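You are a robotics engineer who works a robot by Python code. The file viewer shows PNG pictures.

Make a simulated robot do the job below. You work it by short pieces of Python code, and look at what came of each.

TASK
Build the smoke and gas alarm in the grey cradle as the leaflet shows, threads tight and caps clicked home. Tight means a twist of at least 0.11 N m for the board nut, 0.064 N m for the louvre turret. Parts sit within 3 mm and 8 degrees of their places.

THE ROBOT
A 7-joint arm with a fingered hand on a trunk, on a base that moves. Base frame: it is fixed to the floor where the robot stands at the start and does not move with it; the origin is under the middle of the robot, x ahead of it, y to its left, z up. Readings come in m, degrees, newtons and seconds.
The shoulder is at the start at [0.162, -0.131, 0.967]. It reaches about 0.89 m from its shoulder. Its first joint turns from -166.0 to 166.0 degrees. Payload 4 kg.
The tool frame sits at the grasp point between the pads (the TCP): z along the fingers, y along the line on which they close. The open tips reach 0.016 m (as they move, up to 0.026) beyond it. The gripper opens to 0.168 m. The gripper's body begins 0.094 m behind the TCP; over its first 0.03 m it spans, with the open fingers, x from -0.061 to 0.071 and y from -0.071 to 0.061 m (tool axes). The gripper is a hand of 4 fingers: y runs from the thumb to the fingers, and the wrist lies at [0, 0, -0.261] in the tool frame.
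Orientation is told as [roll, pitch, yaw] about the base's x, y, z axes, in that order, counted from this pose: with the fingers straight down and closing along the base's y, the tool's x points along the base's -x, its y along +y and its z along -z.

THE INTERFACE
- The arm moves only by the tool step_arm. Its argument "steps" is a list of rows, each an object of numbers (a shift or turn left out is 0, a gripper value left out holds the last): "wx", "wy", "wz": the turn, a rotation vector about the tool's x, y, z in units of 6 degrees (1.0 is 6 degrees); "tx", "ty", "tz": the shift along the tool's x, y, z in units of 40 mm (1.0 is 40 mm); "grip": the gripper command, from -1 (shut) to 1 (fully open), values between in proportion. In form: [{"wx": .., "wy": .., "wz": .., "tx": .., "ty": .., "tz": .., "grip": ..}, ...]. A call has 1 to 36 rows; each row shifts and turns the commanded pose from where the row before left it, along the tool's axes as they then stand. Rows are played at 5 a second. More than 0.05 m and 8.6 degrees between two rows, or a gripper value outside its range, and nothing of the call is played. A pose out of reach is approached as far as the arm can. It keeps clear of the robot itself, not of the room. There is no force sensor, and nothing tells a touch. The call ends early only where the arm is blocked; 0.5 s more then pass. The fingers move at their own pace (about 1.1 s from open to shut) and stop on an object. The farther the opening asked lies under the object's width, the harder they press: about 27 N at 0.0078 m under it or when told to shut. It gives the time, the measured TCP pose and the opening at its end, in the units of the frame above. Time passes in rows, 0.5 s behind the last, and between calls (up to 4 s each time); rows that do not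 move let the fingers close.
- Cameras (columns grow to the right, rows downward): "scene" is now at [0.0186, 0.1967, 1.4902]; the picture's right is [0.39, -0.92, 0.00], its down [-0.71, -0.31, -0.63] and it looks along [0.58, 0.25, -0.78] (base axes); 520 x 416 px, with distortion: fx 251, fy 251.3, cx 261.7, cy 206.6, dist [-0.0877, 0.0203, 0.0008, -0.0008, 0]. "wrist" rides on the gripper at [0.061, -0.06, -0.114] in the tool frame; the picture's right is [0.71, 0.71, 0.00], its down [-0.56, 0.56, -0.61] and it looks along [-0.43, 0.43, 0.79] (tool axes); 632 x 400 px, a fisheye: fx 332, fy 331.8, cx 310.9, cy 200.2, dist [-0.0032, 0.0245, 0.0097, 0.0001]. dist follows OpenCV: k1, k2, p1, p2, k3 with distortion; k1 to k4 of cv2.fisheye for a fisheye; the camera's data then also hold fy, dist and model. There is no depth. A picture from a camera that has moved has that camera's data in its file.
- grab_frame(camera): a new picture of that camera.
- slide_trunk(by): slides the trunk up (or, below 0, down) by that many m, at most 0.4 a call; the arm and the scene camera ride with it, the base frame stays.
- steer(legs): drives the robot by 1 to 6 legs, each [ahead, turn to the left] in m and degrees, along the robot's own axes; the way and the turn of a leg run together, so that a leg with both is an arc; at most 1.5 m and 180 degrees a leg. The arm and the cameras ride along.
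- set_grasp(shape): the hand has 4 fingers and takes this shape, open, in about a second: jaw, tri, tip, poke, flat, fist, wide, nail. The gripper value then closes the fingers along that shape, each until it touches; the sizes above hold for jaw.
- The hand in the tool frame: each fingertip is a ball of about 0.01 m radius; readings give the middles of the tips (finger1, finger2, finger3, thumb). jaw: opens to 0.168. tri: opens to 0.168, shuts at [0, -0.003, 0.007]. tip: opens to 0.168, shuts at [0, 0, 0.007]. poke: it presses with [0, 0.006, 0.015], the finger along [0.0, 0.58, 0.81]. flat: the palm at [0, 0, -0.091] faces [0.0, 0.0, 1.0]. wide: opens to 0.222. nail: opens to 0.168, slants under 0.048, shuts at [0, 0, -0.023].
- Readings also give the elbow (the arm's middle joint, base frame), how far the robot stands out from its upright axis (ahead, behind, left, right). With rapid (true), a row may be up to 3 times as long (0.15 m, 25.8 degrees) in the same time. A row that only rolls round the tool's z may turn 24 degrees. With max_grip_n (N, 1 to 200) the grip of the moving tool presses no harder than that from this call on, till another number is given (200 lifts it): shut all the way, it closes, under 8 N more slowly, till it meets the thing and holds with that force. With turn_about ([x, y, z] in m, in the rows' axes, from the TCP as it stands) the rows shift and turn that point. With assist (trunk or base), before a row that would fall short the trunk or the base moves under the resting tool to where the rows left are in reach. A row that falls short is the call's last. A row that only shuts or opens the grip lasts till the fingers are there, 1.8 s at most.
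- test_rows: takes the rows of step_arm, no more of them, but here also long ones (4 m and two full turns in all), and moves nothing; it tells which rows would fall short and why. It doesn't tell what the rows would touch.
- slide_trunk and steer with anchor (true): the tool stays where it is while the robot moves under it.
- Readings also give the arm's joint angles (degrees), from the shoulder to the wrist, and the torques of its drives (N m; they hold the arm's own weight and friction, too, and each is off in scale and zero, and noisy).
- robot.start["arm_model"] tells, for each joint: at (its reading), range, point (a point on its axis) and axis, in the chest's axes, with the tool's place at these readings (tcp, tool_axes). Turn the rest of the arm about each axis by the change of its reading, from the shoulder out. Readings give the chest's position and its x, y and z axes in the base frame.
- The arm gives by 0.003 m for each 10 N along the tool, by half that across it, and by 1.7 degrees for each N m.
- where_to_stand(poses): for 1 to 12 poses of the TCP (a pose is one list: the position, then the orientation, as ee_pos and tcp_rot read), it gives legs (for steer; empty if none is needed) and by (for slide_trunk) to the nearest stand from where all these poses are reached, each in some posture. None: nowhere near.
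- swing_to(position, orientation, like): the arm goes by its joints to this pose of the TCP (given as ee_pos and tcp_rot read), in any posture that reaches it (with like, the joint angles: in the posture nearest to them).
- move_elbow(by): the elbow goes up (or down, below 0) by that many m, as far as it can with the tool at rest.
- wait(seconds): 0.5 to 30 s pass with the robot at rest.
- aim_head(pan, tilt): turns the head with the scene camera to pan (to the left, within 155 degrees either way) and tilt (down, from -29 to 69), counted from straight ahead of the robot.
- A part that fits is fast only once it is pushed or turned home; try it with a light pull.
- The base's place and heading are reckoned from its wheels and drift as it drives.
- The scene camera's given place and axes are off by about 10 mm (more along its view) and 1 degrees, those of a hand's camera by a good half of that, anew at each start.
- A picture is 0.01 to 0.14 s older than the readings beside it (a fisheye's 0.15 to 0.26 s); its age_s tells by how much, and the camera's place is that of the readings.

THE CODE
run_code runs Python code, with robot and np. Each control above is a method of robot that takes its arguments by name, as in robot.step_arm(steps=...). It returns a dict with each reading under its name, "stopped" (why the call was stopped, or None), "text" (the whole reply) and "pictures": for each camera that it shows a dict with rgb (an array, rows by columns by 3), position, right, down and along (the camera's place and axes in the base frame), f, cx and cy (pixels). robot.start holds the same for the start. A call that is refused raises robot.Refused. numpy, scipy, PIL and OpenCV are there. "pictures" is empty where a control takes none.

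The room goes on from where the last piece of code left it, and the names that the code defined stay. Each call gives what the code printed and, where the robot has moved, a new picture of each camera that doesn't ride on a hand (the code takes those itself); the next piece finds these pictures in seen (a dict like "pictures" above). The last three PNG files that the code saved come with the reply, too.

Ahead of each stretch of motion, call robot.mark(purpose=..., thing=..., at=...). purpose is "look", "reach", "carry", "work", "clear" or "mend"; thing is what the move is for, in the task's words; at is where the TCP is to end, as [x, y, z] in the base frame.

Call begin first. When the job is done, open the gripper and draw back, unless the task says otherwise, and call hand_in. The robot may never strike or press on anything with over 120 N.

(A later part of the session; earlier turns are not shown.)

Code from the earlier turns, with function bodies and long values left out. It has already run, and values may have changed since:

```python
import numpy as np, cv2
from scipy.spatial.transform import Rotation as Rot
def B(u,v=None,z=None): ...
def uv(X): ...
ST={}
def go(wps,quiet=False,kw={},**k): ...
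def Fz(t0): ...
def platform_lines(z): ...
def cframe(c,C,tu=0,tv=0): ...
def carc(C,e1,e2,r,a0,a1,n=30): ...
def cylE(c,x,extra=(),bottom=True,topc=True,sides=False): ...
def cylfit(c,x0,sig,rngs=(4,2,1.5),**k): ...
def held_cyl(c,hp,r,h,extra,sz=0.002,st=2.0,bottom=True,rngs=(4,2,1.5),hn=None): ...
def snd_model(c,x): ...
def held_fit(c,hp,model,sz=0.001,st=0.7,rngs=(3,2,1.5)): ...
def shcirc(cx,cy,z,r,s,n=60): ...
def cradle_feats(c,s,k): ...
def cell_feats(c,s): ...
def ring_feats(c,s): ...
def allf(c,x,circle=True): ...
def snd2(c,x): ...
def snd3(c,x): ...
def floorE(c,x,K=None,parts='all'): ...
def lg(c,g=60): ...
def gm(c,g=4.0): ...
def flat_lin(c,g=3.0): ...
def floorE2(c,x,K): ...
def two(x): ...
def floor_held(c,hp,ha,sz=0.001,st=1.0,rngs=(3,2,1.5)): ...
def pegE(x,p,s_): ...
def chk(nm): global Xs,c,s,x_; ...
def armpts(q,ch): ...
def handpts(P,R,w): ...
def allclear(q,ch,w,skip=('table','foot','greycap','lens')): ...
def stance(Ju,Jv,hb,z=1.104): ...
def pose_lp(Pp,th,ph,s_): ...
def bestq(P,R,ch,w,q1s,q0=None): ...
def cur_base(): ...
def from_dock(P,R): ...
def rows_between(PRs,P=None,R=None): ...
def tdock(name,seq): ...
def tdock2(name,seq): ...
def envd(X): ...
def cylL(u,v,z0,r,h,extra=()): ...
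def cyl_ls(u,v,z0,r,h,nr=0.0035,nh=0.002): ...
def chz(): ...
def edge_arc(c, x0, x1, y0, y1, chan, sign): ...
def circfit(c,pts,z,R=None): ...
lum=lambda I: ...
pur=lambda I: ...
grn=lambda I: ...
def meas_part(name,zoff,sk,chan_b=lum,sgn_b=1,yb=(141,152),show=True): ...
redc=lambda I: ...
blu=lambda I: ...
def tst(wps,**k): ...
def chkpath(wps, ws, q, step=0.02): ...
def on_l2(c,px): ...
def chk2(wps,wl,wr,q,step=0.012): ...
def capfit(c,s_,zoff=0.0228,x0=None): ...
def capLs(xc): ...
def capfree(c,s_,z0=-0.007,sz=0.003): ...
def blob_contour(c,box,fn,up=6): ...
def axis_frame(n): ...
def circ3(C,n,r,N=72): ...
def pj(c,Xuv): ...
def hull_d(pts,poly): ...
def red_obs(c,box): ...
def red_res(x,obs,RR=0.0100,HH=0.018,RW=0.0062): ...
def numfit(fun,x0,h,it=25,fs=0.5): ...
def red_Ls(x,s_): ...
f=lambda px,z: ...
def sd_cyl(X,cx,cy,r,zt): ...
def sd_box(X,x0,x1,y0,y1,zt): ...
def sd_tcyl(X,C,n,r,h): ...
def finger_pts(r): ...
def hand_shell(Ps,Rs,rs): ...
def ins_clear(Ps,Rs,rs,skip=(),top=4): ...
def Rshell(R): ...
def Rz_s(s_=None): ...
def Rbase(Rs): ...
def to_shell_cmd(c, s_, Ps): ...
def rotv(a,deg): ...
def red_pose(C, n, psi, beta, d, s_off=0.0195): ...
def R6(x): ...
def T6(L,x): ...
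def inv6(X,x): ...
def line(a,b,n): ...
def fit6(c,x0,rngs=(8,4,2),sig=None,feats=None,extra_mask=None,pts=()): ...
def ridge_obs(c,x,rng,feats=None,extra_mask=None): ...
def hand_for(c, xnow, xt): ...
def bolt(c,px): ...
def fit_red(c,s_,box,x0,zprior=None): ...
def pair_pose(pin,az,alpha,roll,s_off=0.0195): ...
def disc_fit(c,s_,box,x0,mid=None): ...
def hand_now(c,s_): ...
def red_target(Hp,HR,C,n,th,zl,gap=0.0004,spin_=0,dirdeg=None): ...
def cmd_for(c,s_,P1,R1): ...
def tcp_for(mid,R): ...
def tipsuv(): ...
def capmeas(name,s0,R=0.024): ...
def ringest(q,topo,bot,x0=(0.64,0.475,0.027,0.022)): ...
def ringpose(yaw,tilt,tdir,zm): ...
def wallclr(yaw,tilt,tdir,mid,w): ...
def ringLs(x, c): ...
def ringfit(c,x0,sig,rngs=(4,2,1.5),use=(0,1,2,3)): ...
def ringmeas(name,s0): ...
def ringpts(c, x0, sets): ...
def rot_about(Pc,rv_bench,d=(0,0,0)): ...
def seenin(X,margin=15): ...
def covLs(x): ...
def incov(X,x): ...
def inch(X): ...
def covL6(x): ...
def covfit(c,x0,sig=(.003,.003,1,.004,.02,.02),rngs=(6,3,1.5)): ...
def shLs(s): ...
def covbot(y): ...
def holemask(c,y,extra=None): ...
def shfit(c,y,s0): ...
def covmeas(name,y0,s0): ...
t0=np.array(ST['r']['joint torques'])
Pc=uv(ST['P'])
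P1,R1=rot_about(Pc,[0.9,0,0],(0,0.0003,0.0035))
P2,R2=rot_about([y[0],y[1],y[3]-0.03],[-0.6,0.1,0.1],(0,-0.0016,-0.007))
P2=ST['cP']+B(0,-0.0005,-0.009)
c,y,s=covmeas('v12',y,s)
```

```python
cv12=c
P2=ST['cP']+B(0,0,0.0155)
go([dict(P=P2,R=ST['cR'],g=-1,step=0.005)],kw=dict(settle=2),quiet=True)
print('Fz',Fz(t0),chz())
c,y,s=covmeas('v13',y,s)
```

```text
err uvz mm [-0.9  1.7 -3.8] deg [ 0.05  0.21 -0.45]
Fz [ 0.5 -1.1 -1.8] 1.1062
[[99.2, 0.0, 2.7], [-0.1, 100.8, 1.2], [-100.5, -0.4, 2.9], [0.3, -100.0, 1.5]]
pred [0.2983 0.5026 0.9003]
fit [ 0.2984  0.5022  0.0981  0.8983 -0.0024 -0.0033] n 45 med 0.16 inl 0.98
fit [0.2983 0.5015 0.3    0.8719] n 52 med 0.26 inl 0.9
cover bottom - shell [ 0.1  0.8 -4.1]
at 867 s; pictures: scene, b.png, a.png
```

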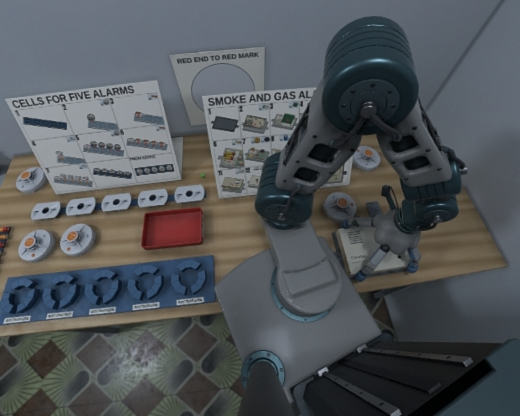

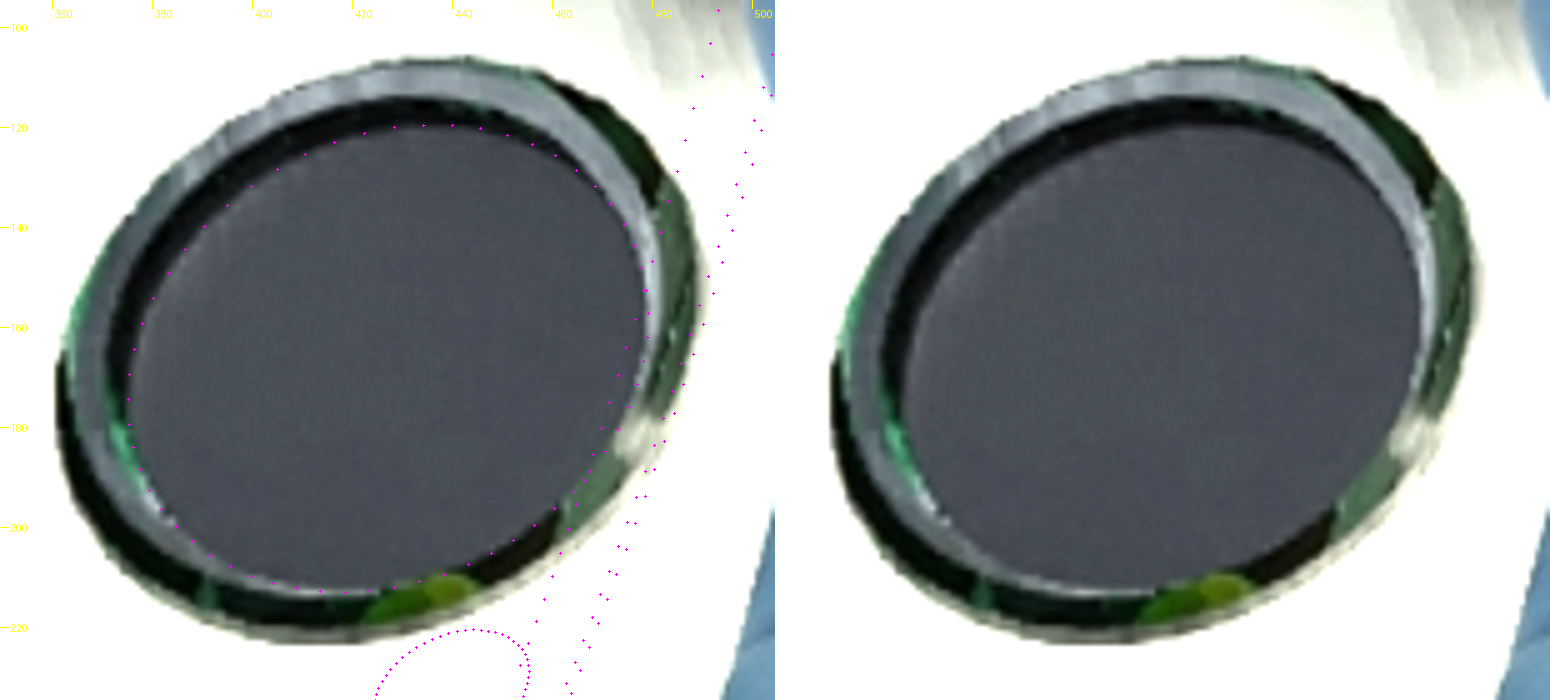

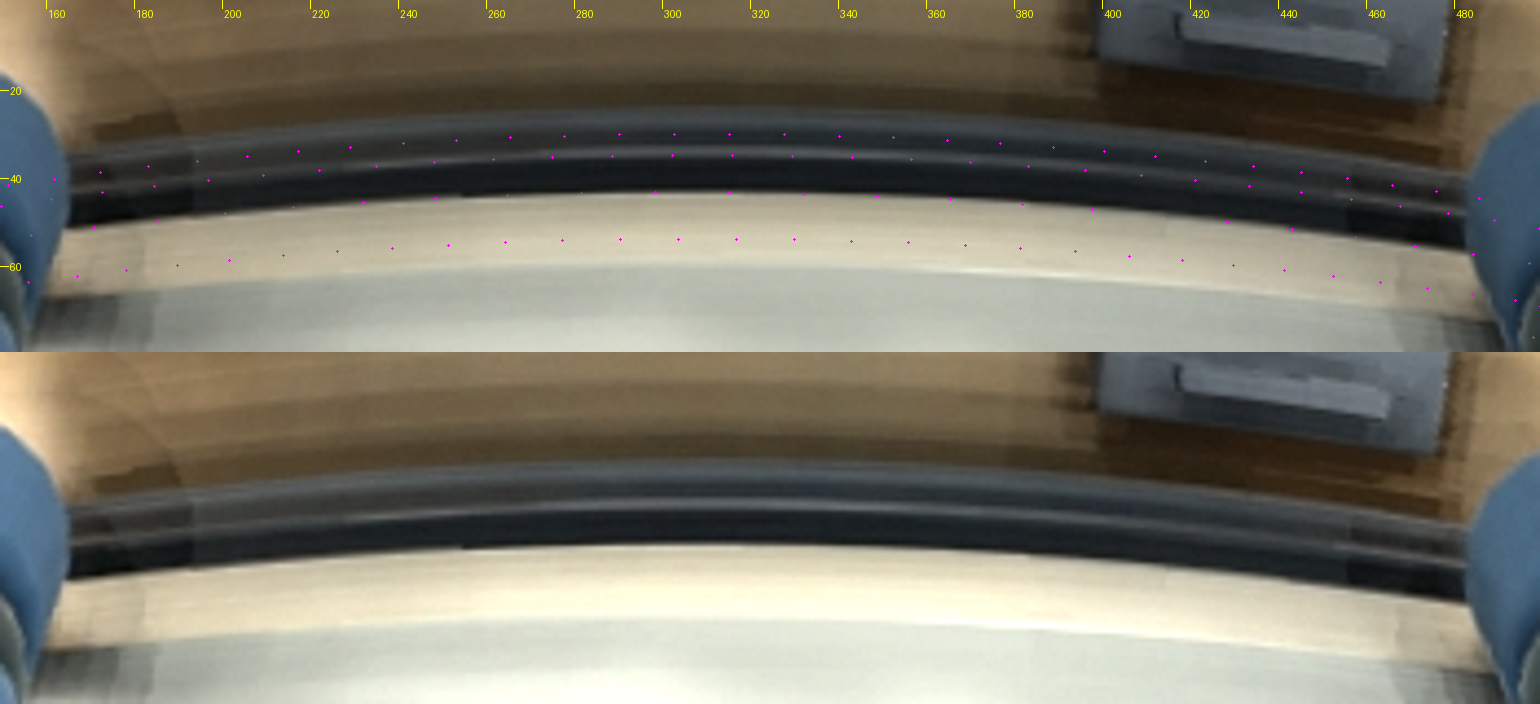

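```python
cv13=c
P2=ST['cP']+B(0,0,0.003)
go([dict(P=P2,R=ST['cR'],g=-1,step=0.003)],kw=dict(settle=2),quiet=True)
print('Fz',Fz(t0),chz())
c,y,s=covmeas('v14',y,s)
```

```text
err uvz mm [ 0.2  0.6 -3.6] deg [ 0.05  0.07 -0.25]
Fz [ 0.4 -1.2  0.2] 1.1063
[[99.2, 0.0, 2.7], [-0.1, 100.8, 1.2], [-100.5, -0.4, 2.9], [0.3, -100.0, 1.5]]
pred [0.2992 0.5028 0.9039]
fit [ 0.2994  0.5022  0.2063  0.9016 -0.0004 -0.0024] n 44 med 0.12 inl 0.98
fit [0.299  0.5012 0.3    0.8712] n 54 med 0.23 inl 0.93
cover bottom - shell [ 0.4  1.  -0.2]
at 868 s; pictures: scene, b.png, a.png
```

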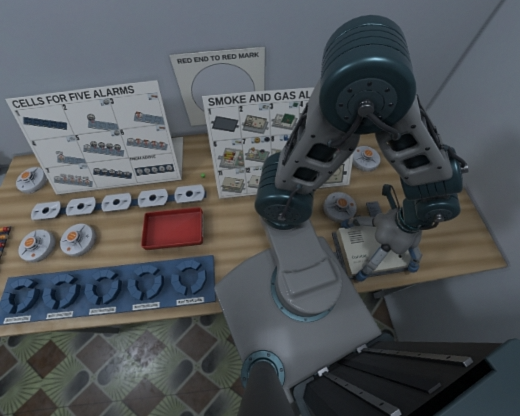

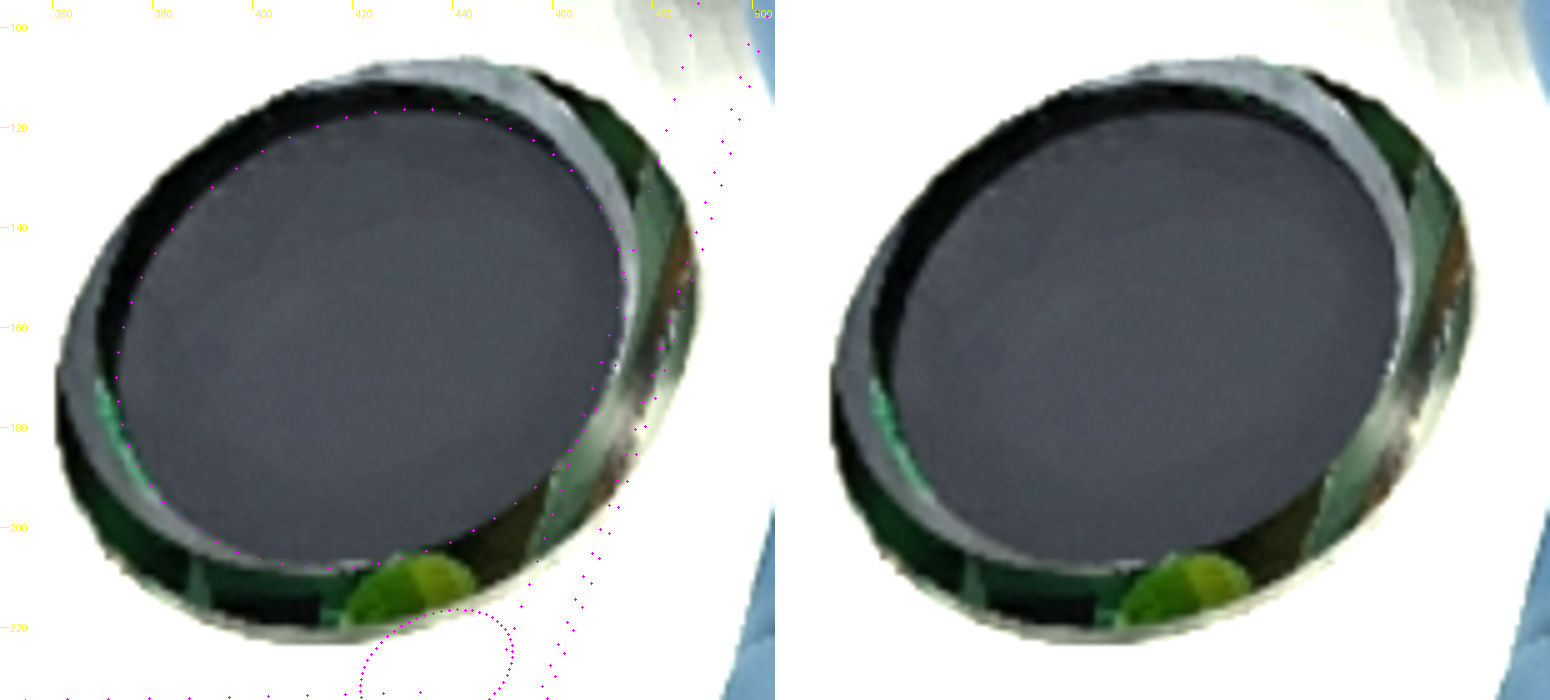

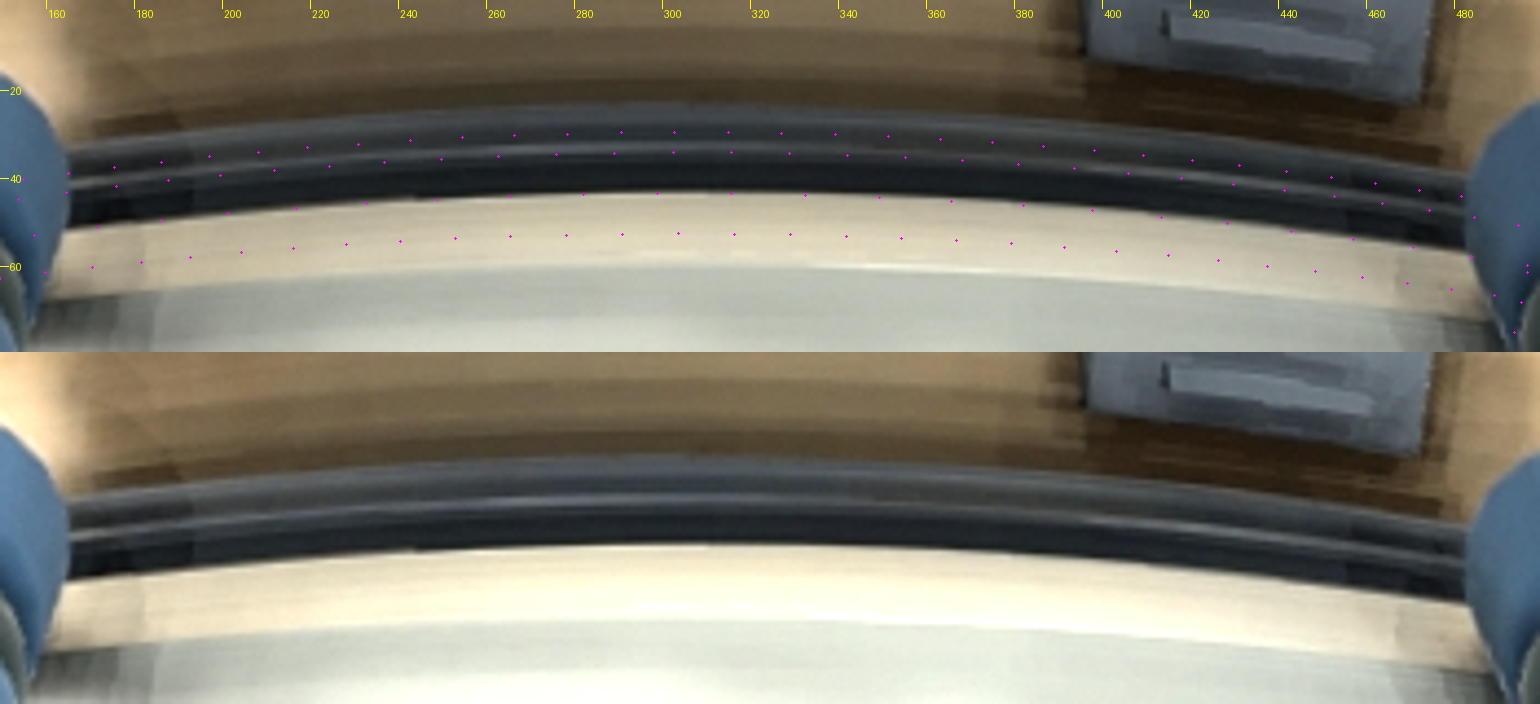

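```python
robot.mark(purpose='work',thing='cover',at=[float(v) for v in ST['cP']+B(0,0,-0.02)])
P0=ST['cP'].copy()
go([dict(P=P0+B(0,0,0.009),R=ST['cR'],g=-1,step=0.005),dict(P=P0+B(0,0,0.009),R=ST['cR'],g=-1),dict(P=P0+B(0,0,0.0015),R=ST['cR'],g=-1,step=0.004)],kw=dict(settle=2),quiet=True,ease=False)
print('Fz',Fz(t0),chz())
c,y,s=covmeas('v15',y,s)
```

```text
err uvz mm [ 0.4  0.3 -2. ] deg [0.05 0.07 0.05]
Fz [ 1.2  0.1 -0. ] 1.1062
[[99.2, 0.0, 2.7], [-0.1, 100.8, 1.2], [-100.5, -0.4, 2.9], [0.3, -100.0, 1.5]]
pred [0.2997 0.5021 0.9077]
fit [ 0.2997  0.5017  0.4649  0.9057 -0.0022 -0.005 ] n 43 med 0.1 inl 0.95
fit [0.2984 0.5001 0.3    0.8723] n 48 med 0.24 inl 0.83
cover bottom - shell [1.4 1.8 2.9]
at 869 s; pictures: scene, b.png, a.png
```

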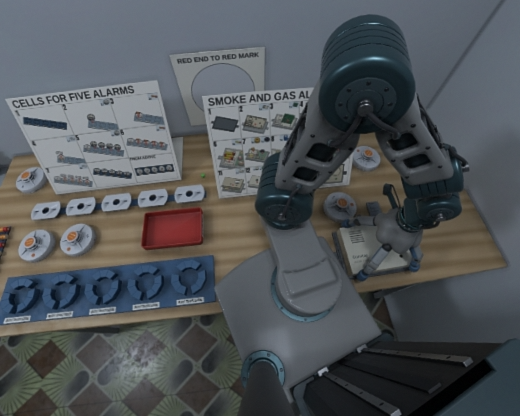

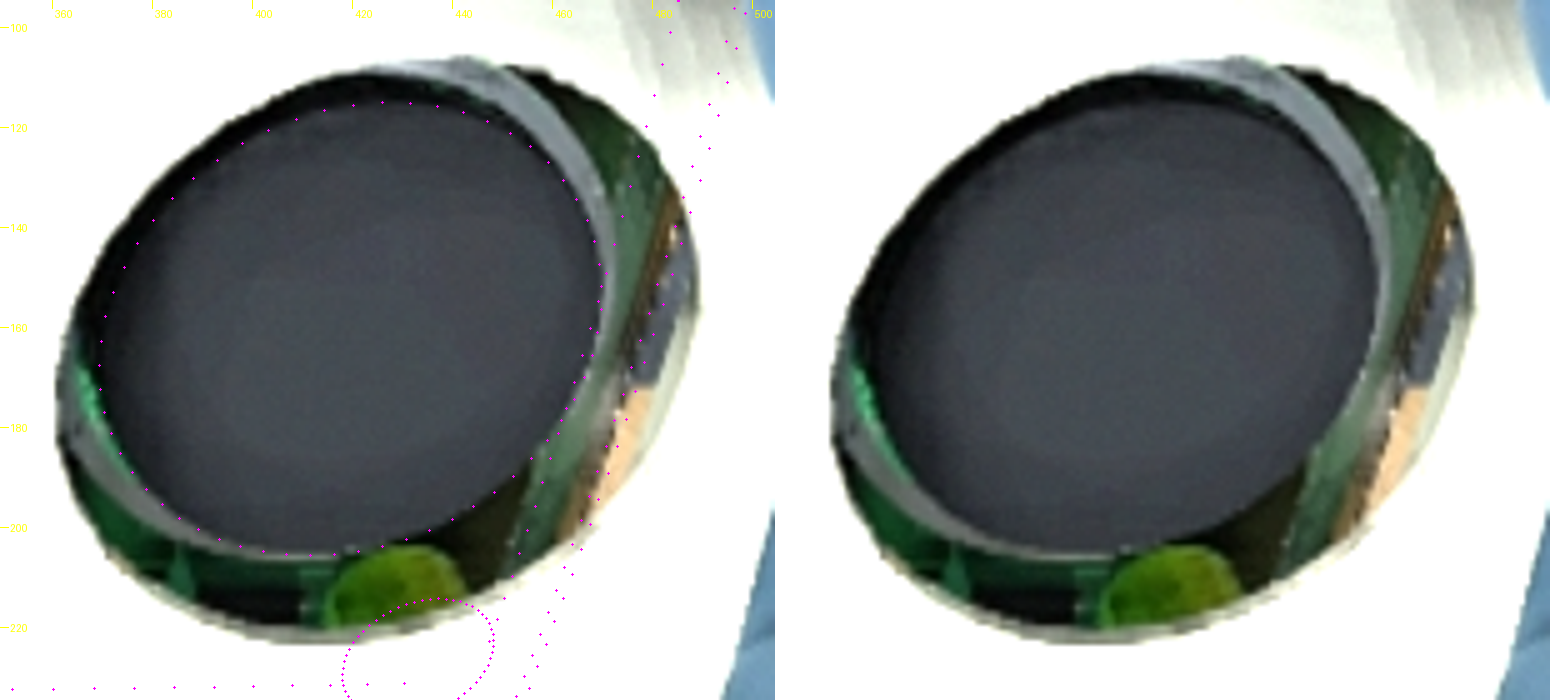

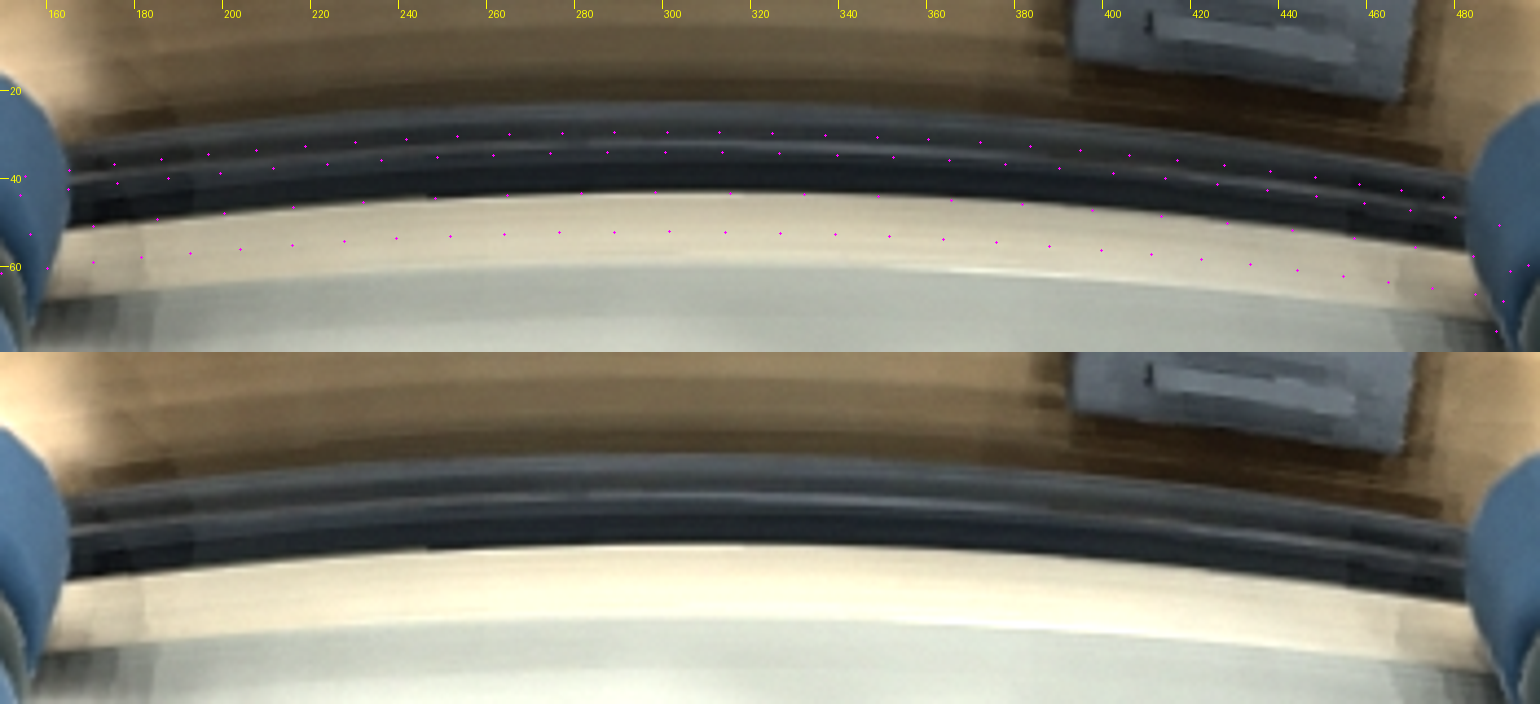

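```python
t0=np.array(ST['r']['joint torques'])
P2,R2=rot_about([y[0],y[1],y[3]-0.03],[-0.15,0.1,-0.2],(-0.0011,-0.0008,-0.0017))
go([dict(P=P2,R=R2,g=-1,step=0.002)],kw=dict(settle=2),quiet=True)
print('Fz',Fz(t0),chz())
c,y,s=covmeas('v16',y,s)
```

```text
err uvz mm [ 0.6  1.7 -1.1] deg [ 0.2  -0.03  0.25]
Fz [-0.4 -0.   1.2] 1.1062
[[99.2, 0.0, 2.7], [-0.1, 100.8, 1.2], [-100.5, -0.4, 2.9], [0.3, -100.0, 1.5]]
pred [0.2984 0.5019 0.9064]
fit [ 0.2984  0.5014  0.3768  0.9043  0.0005 -0.0031] n 42 med 0.14 inl 0.98
fit [0.2992 0.5007 0.3    0.8727] n 57 med 0.23 inl 0.89
cover bottom - shell [-0.7  0.7  1.1]
at 871 s; pictures: scene, b.png, a.png
```

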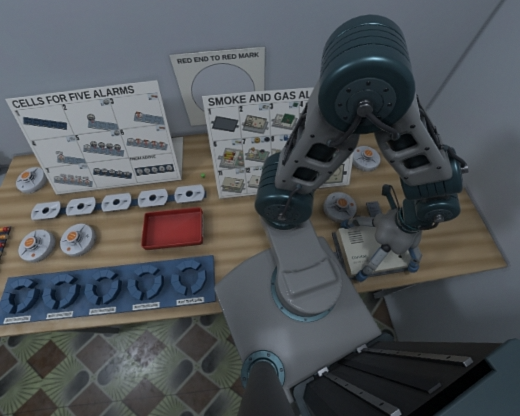

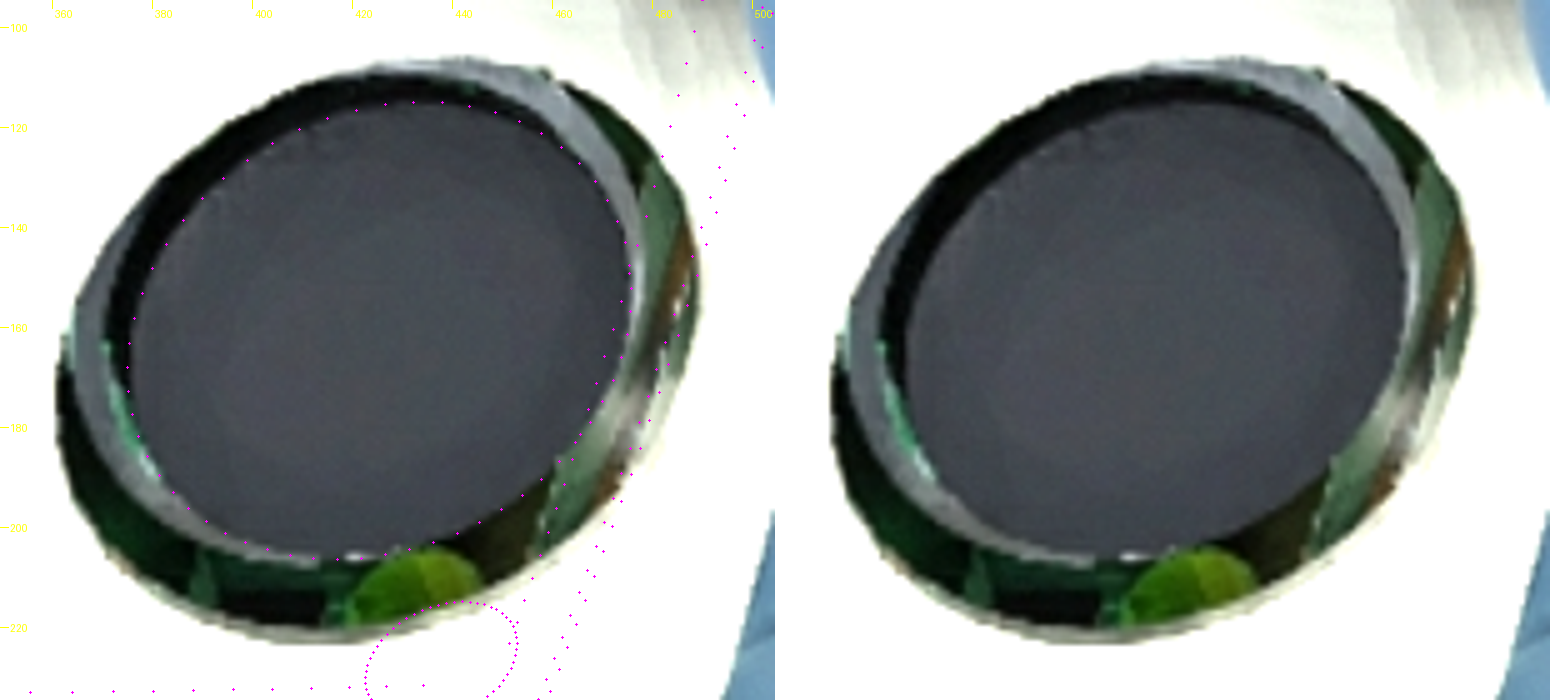

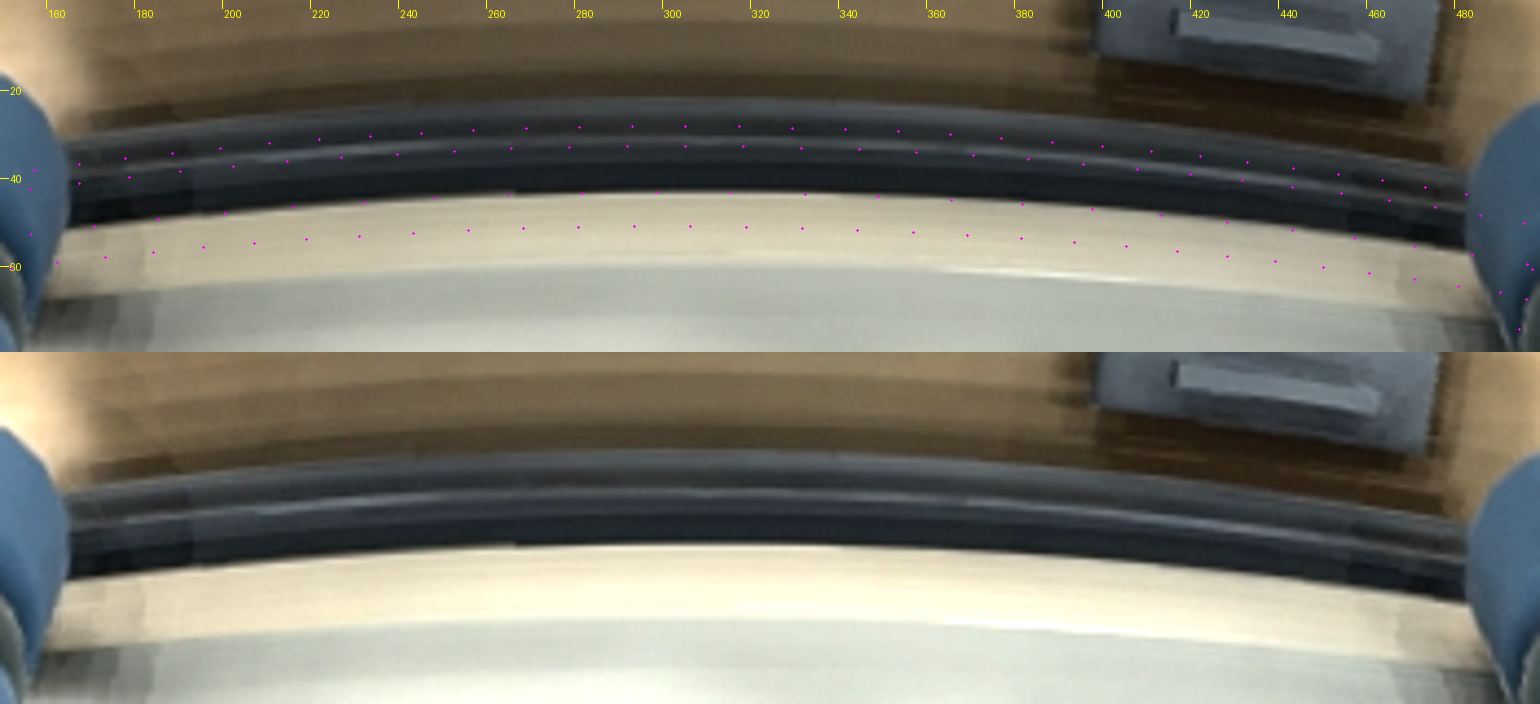

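```python
P1=ST['cP']+B(0.0007,0.0003,-0.0003); P2=P1+B(0,0,-0.007)
go([dict(P=P1,R=ST['cR'],g=-1,step=0.0007),dict(P=P2,R=ST['cR'],g=-1,step=0.0025)],kw=dict(settle=2),quiet=True)
print('Fz',Fz(t0),chz())
c,y,s=covmeas('v17',y,s)
```

```text
err uvz mm [ 0.7 -0.2  1.2] deg [0.76 0.68 0.15]
Fz [-2.4  1.7 16.5] 1.1063
[[100.5, 0.1, 2.1], [-0.1, 100.8, 1.2], [-100.5, -0.4, 2.9], [0.2, -100.2, 1.9]]
pred [0.2992 0.5013 0.9   ]
fit [ 0.2991  0.5011  0.391   0.8989  0.0143 -0.0158] n 43 med 0.24 inl 1.0
fit [0.2986 0.5011 0.3    0.8706] n 56 med 0.3 inl 0.93
cover bottom - shell [-0.   0.5 -2.2]
at 873 s; pictures: scene, b.png, a.png
```

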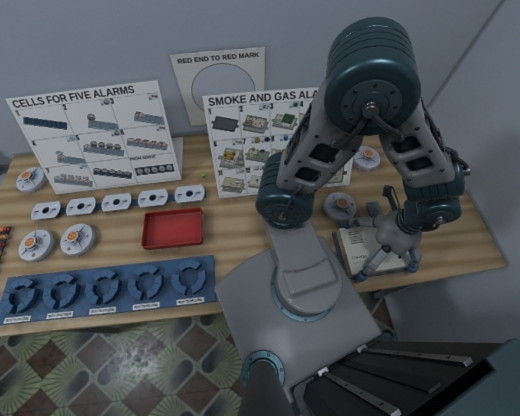

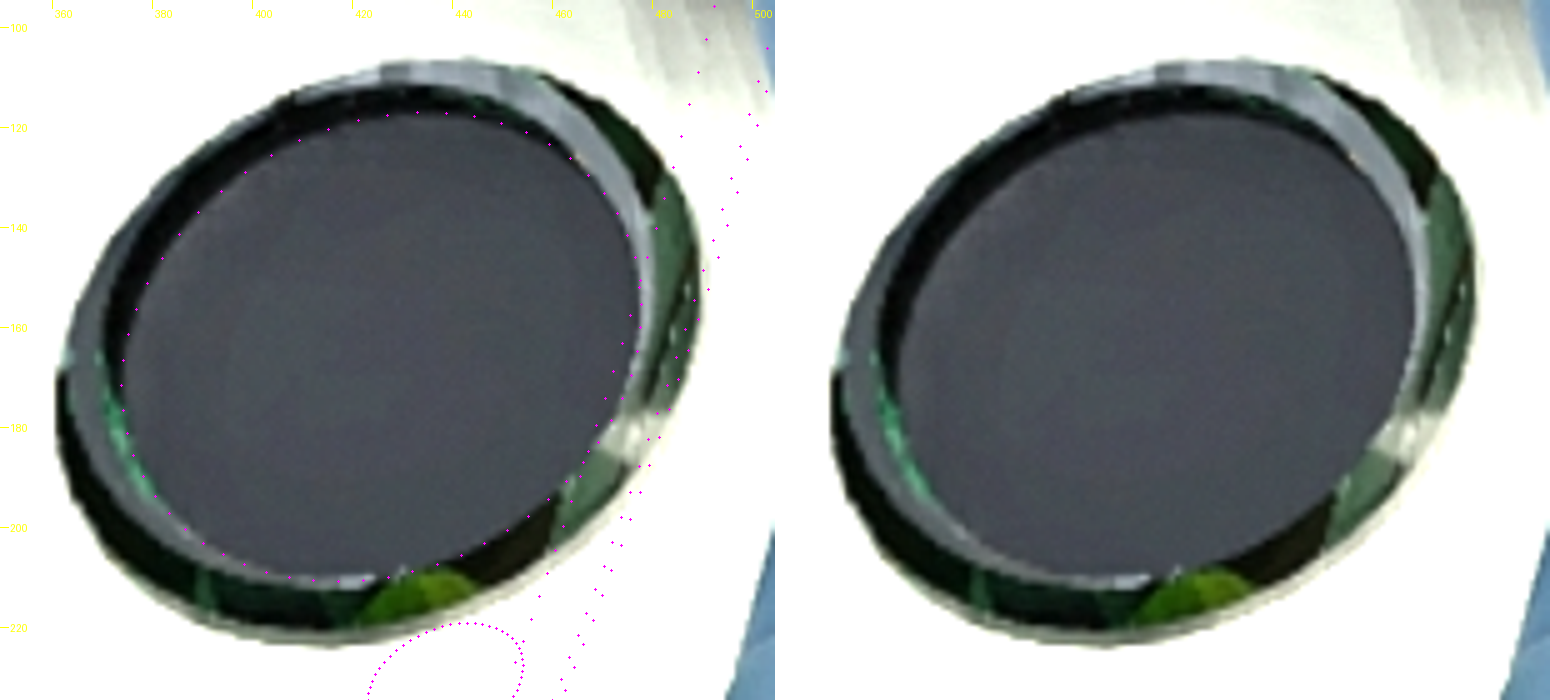

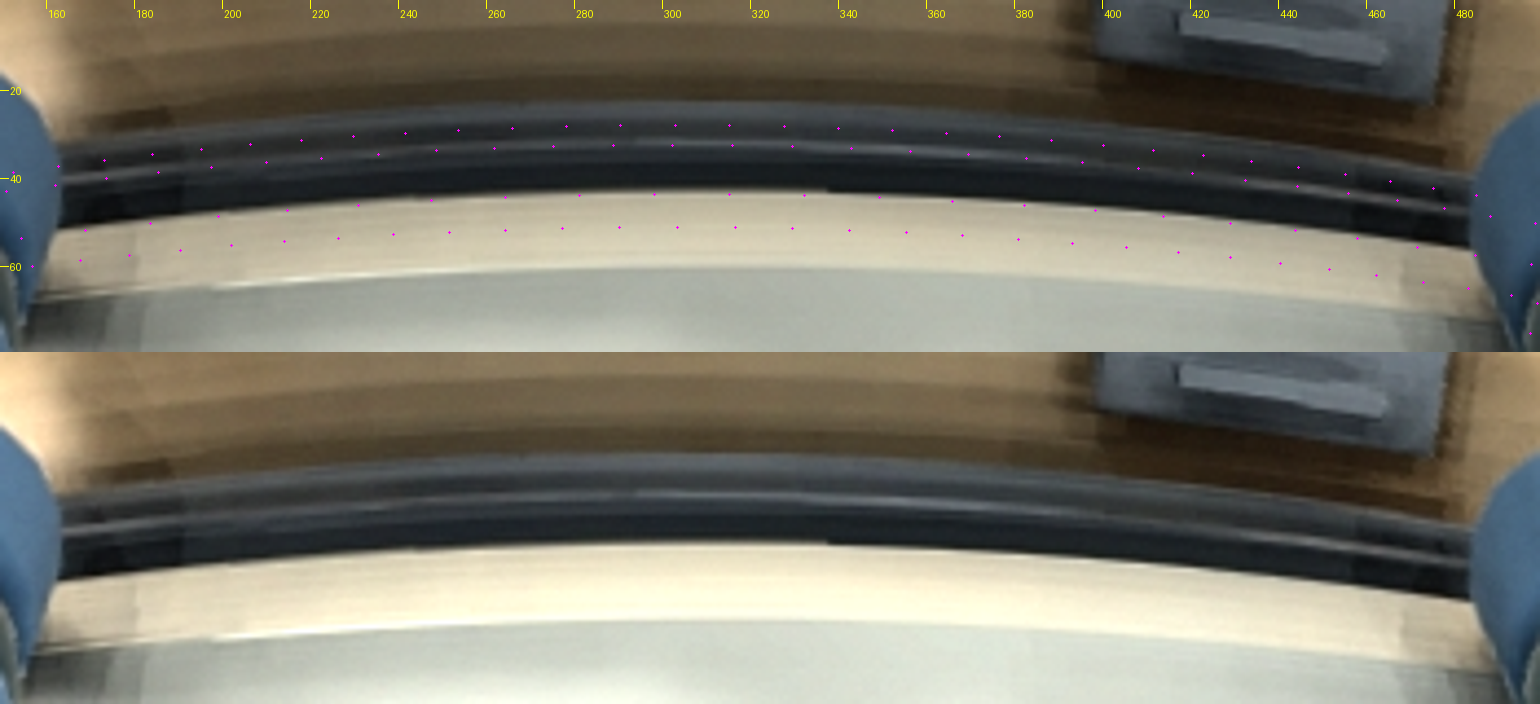

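```python
Pc=uv(ST['P'])
P1,R1=rot_about(Pc,[0.3,0.2,-0.1],(0,0.0002,0.0032))
Q=Rot.from_rotvec([0,0,np.radians(-0.35)]).as_matrix()
P2=P1+B(-0.0004,0.0011,0); R2=Q@R1
go([dict(P=P1,R=R1,g=-1,step=0.002),dict(P=P2,R=R2,g=-1,step=0.0008)],kw=dict(settle=1),quiet=True)
print('Fz',Fz(t0),chz())
c,y,s=covmeas('v18',y,s)
```

```text
err uvz mm [-0.6 -0.3 -3.7] deg [-0.17 -0.16  0.4 ]
Fz [ 1.5 -2.6  2.2] 1.1062
[[98.9, -0.6, 2.5], [-0.1, 100.8, 1.2], [-100.5, -0.4, 2.9], [-0.8, -100.6, 1.4]]
pred [0.2981 0.5025 0.8997]
fit [ 0.2978  0.5026  0.2016  0.8981  0.0061 -0.0084] n 41 med 0.17 inl 1.0
fit [0.2981 0.5015 0.3    0.8712] n 51 med 0.25 inl 0.86
cover bottom - shell [-0.5  1.4 -3.6]
at 875 s; pictures: scene, b.png, a.png
```

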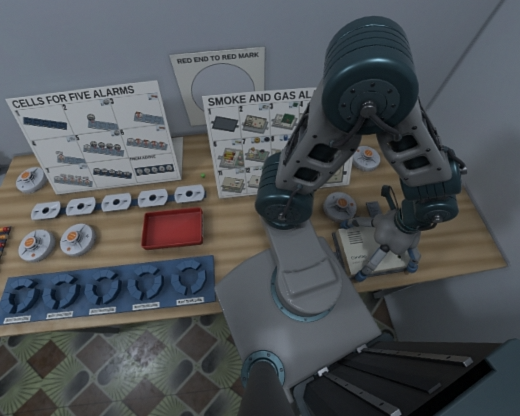

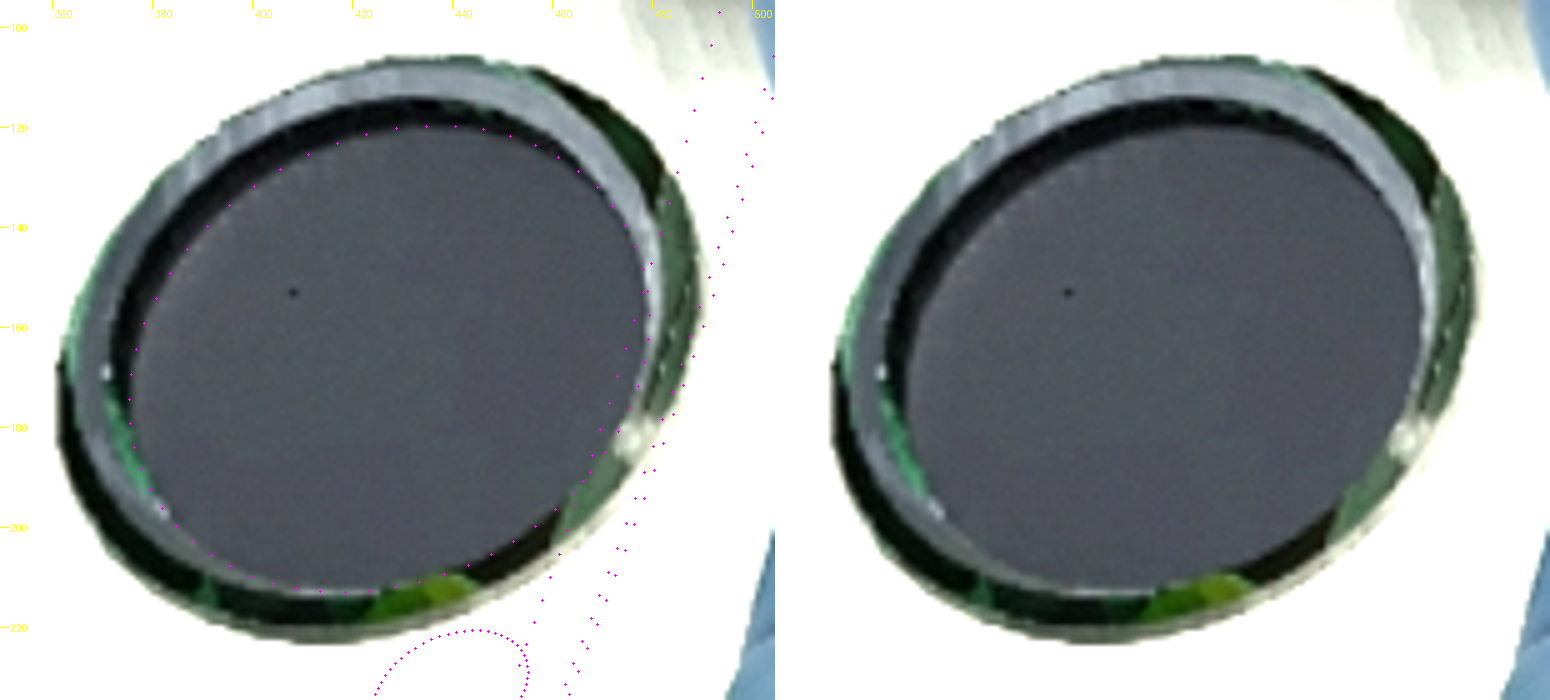

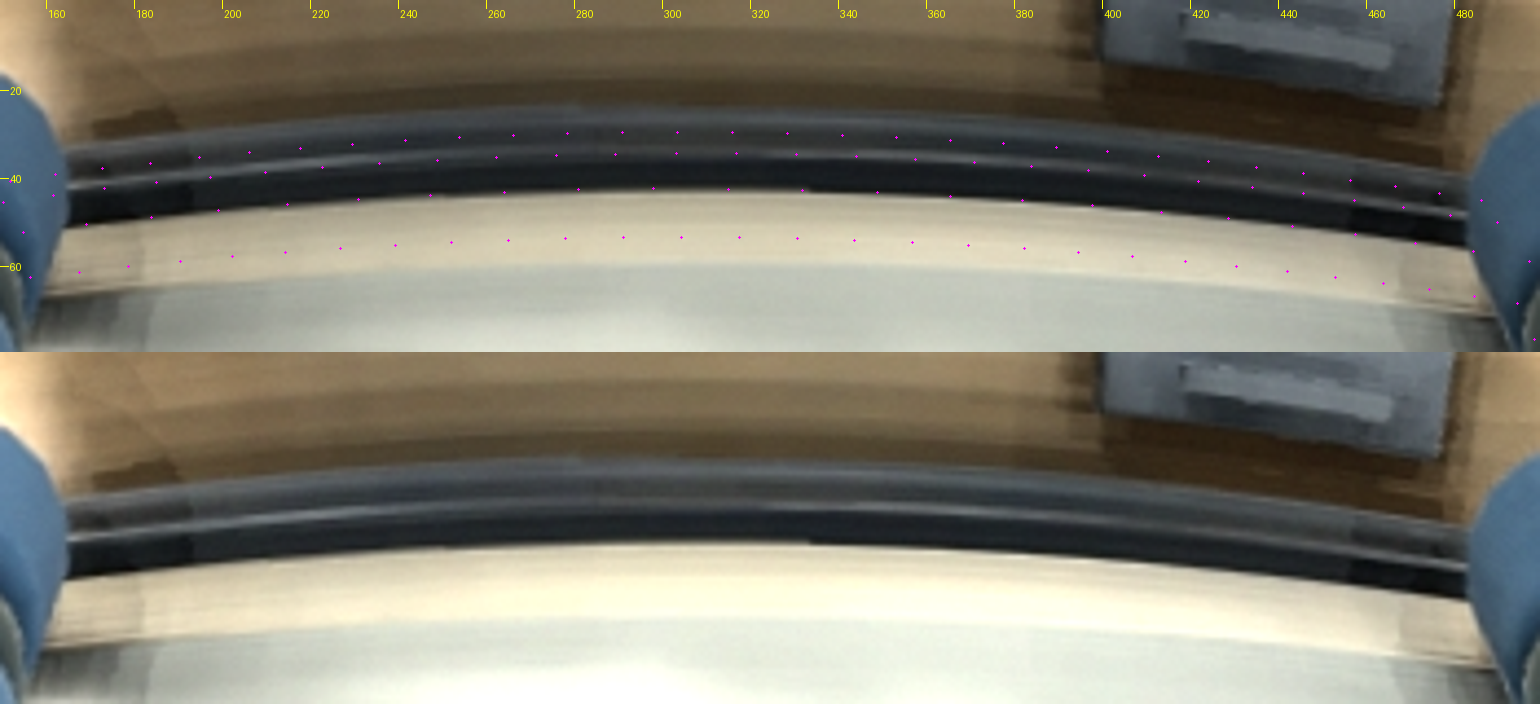

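```python
P1,R1=rot_about([y[0],y[1],y[3]-0.03],[-0.45,-0.3,0.2],(0.0003,-0.0009,-0.003))
P2=P1+B(0,0,-0.0145)
go([dict(P=P1,R=R1,g=-1,step=0.002),dict(P=P2,R=R1,g=-1,step=0.004)],kw=dict(settle=2),quiet=True)
print('Fz',Fz(t0),chz())
c,y,s=covmeas('v19',y,s)
```

```text
err uvz mm [ 0.1  0.2 12.4] deg [ 0.14 -0.    0.2 ]
Fz [-6.1  1.3 46.6] 1.107
[[99.6, 0.2, 2.2], [0.0, 102.2, 1.4], [-102.0, -0.3, 1.0], [-0.3, -101.3, 2.3]]
pred [0.299  0.5018 0.8977]
fit [ 0.2987  0.5017  0.1878  0.8982  0.0028 -0.0042] n 41 med 0.15 inl 1.0
fit [0.2985 0.5007 0.3    0.872 ] n 49 med 0.24 inl 0.94
cover bottom - shell [ 0.1  1.1 -4.3]
at 877 s; pictures: scene, b.png, a.png
```

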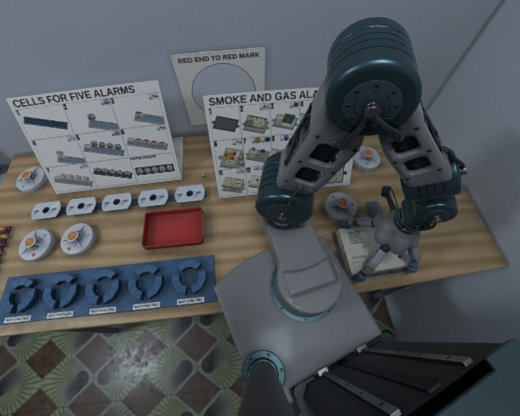

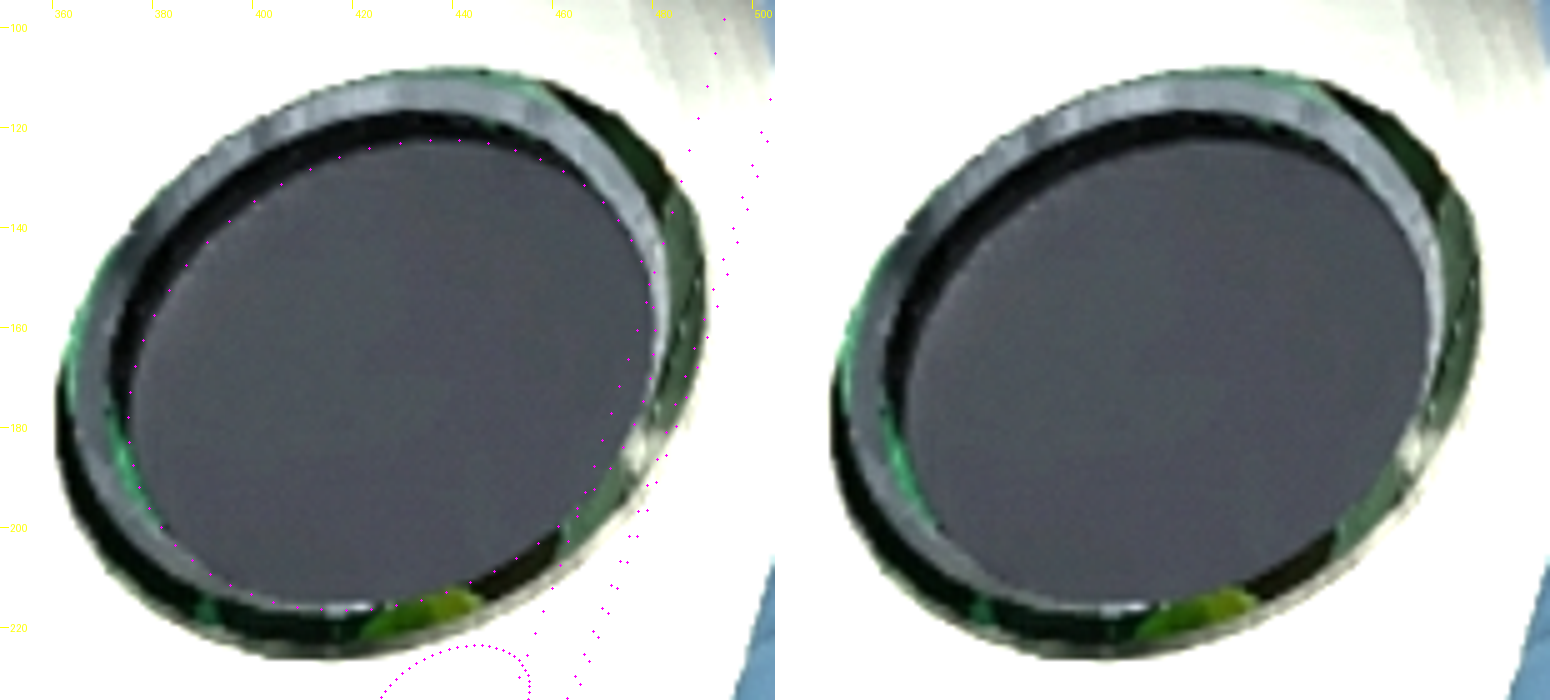

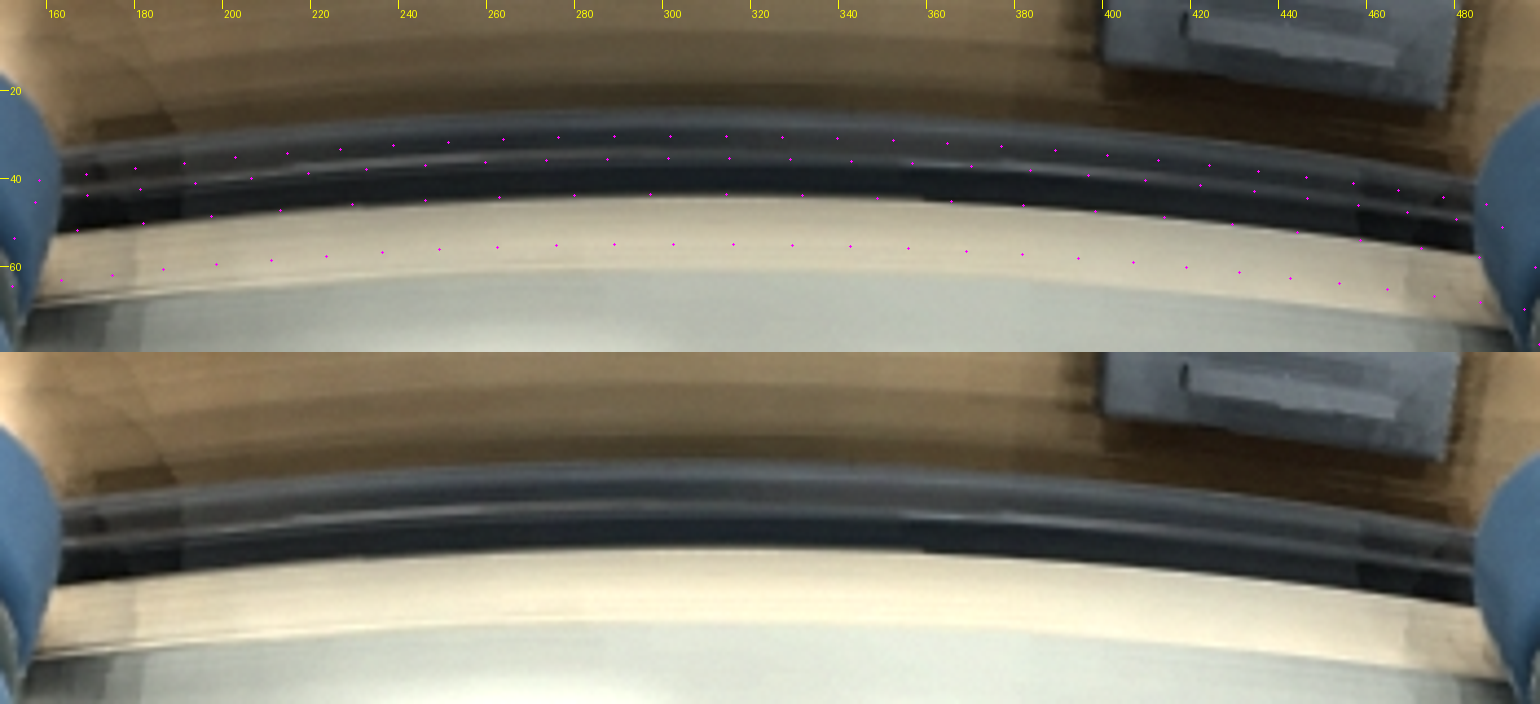

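```python
P1=ST['cP']+B(0,0,-0.005)
go([dict(P=P1,R=ST['cR'],g=-1,step=0.004)],kw=dict(settle=1),quiet=True)
print('Fz',Fz(t0),chz())
c,y,s=covmeas('v20',y,s)
P2=ST['cP']+B(0,0,0.0245)
go([dict(P=P2,R=ST['cR'],g=-1,step=0.006)],kw=dict(settle=2),quiet=True)
print('Fz',Fz(t0),chz())
c,y,s=covmeas('v21',y,s)
```

```text
err uvz mm [ 0.1  0.3 16.9] deg [ 0.21 -0.07  0.2 ]
Fz [-5.3  2.1 56.7] 1.1071
[[99.6, 0.2, 2.2], [0.0, 102.2, 1.4], [-102.0, -0.3, 1.0], [-0.3, -101.3, 2.3]]
pred [0.2986 0.502  0.8973]
fit [ 0.2982  0.5019  0.3678  0.8985  0.0016 -0.0063] n 41 med 0.16 inl 1.0
fit [0.2982 0.501  0.3    0.8722] n 50 med 0.25 inl 0.84
cover bottom - shell [-0.1  1.1 -4.2]
  err uvz mm [ 0.2  1.  -4.4] deg [ 0.21  0.07 -0.3 ]
Fz [-0.4  0.3  2. ] 1.1057
[[99.6, 0.4, 2.2], [-0.7, 101.0, 0.9], [-101.0, -0.2, 2.3], [0.8, -99.7, 1.7]]
pred [0.2987 0.5028 0.9011]
fit [ 0.2986  0.5025 -0.2465  0.8993  0.0012 -0.0087] n 44 med 0.12 inl 1.0
fit [0.2986 0.5013 0.3    0.8706] n 52 med 0.35 inl 0.88
cover bottom - shell [-0.1  1.4 -1.8]
at 881 s; pictures: scene, b.png, a.png
```

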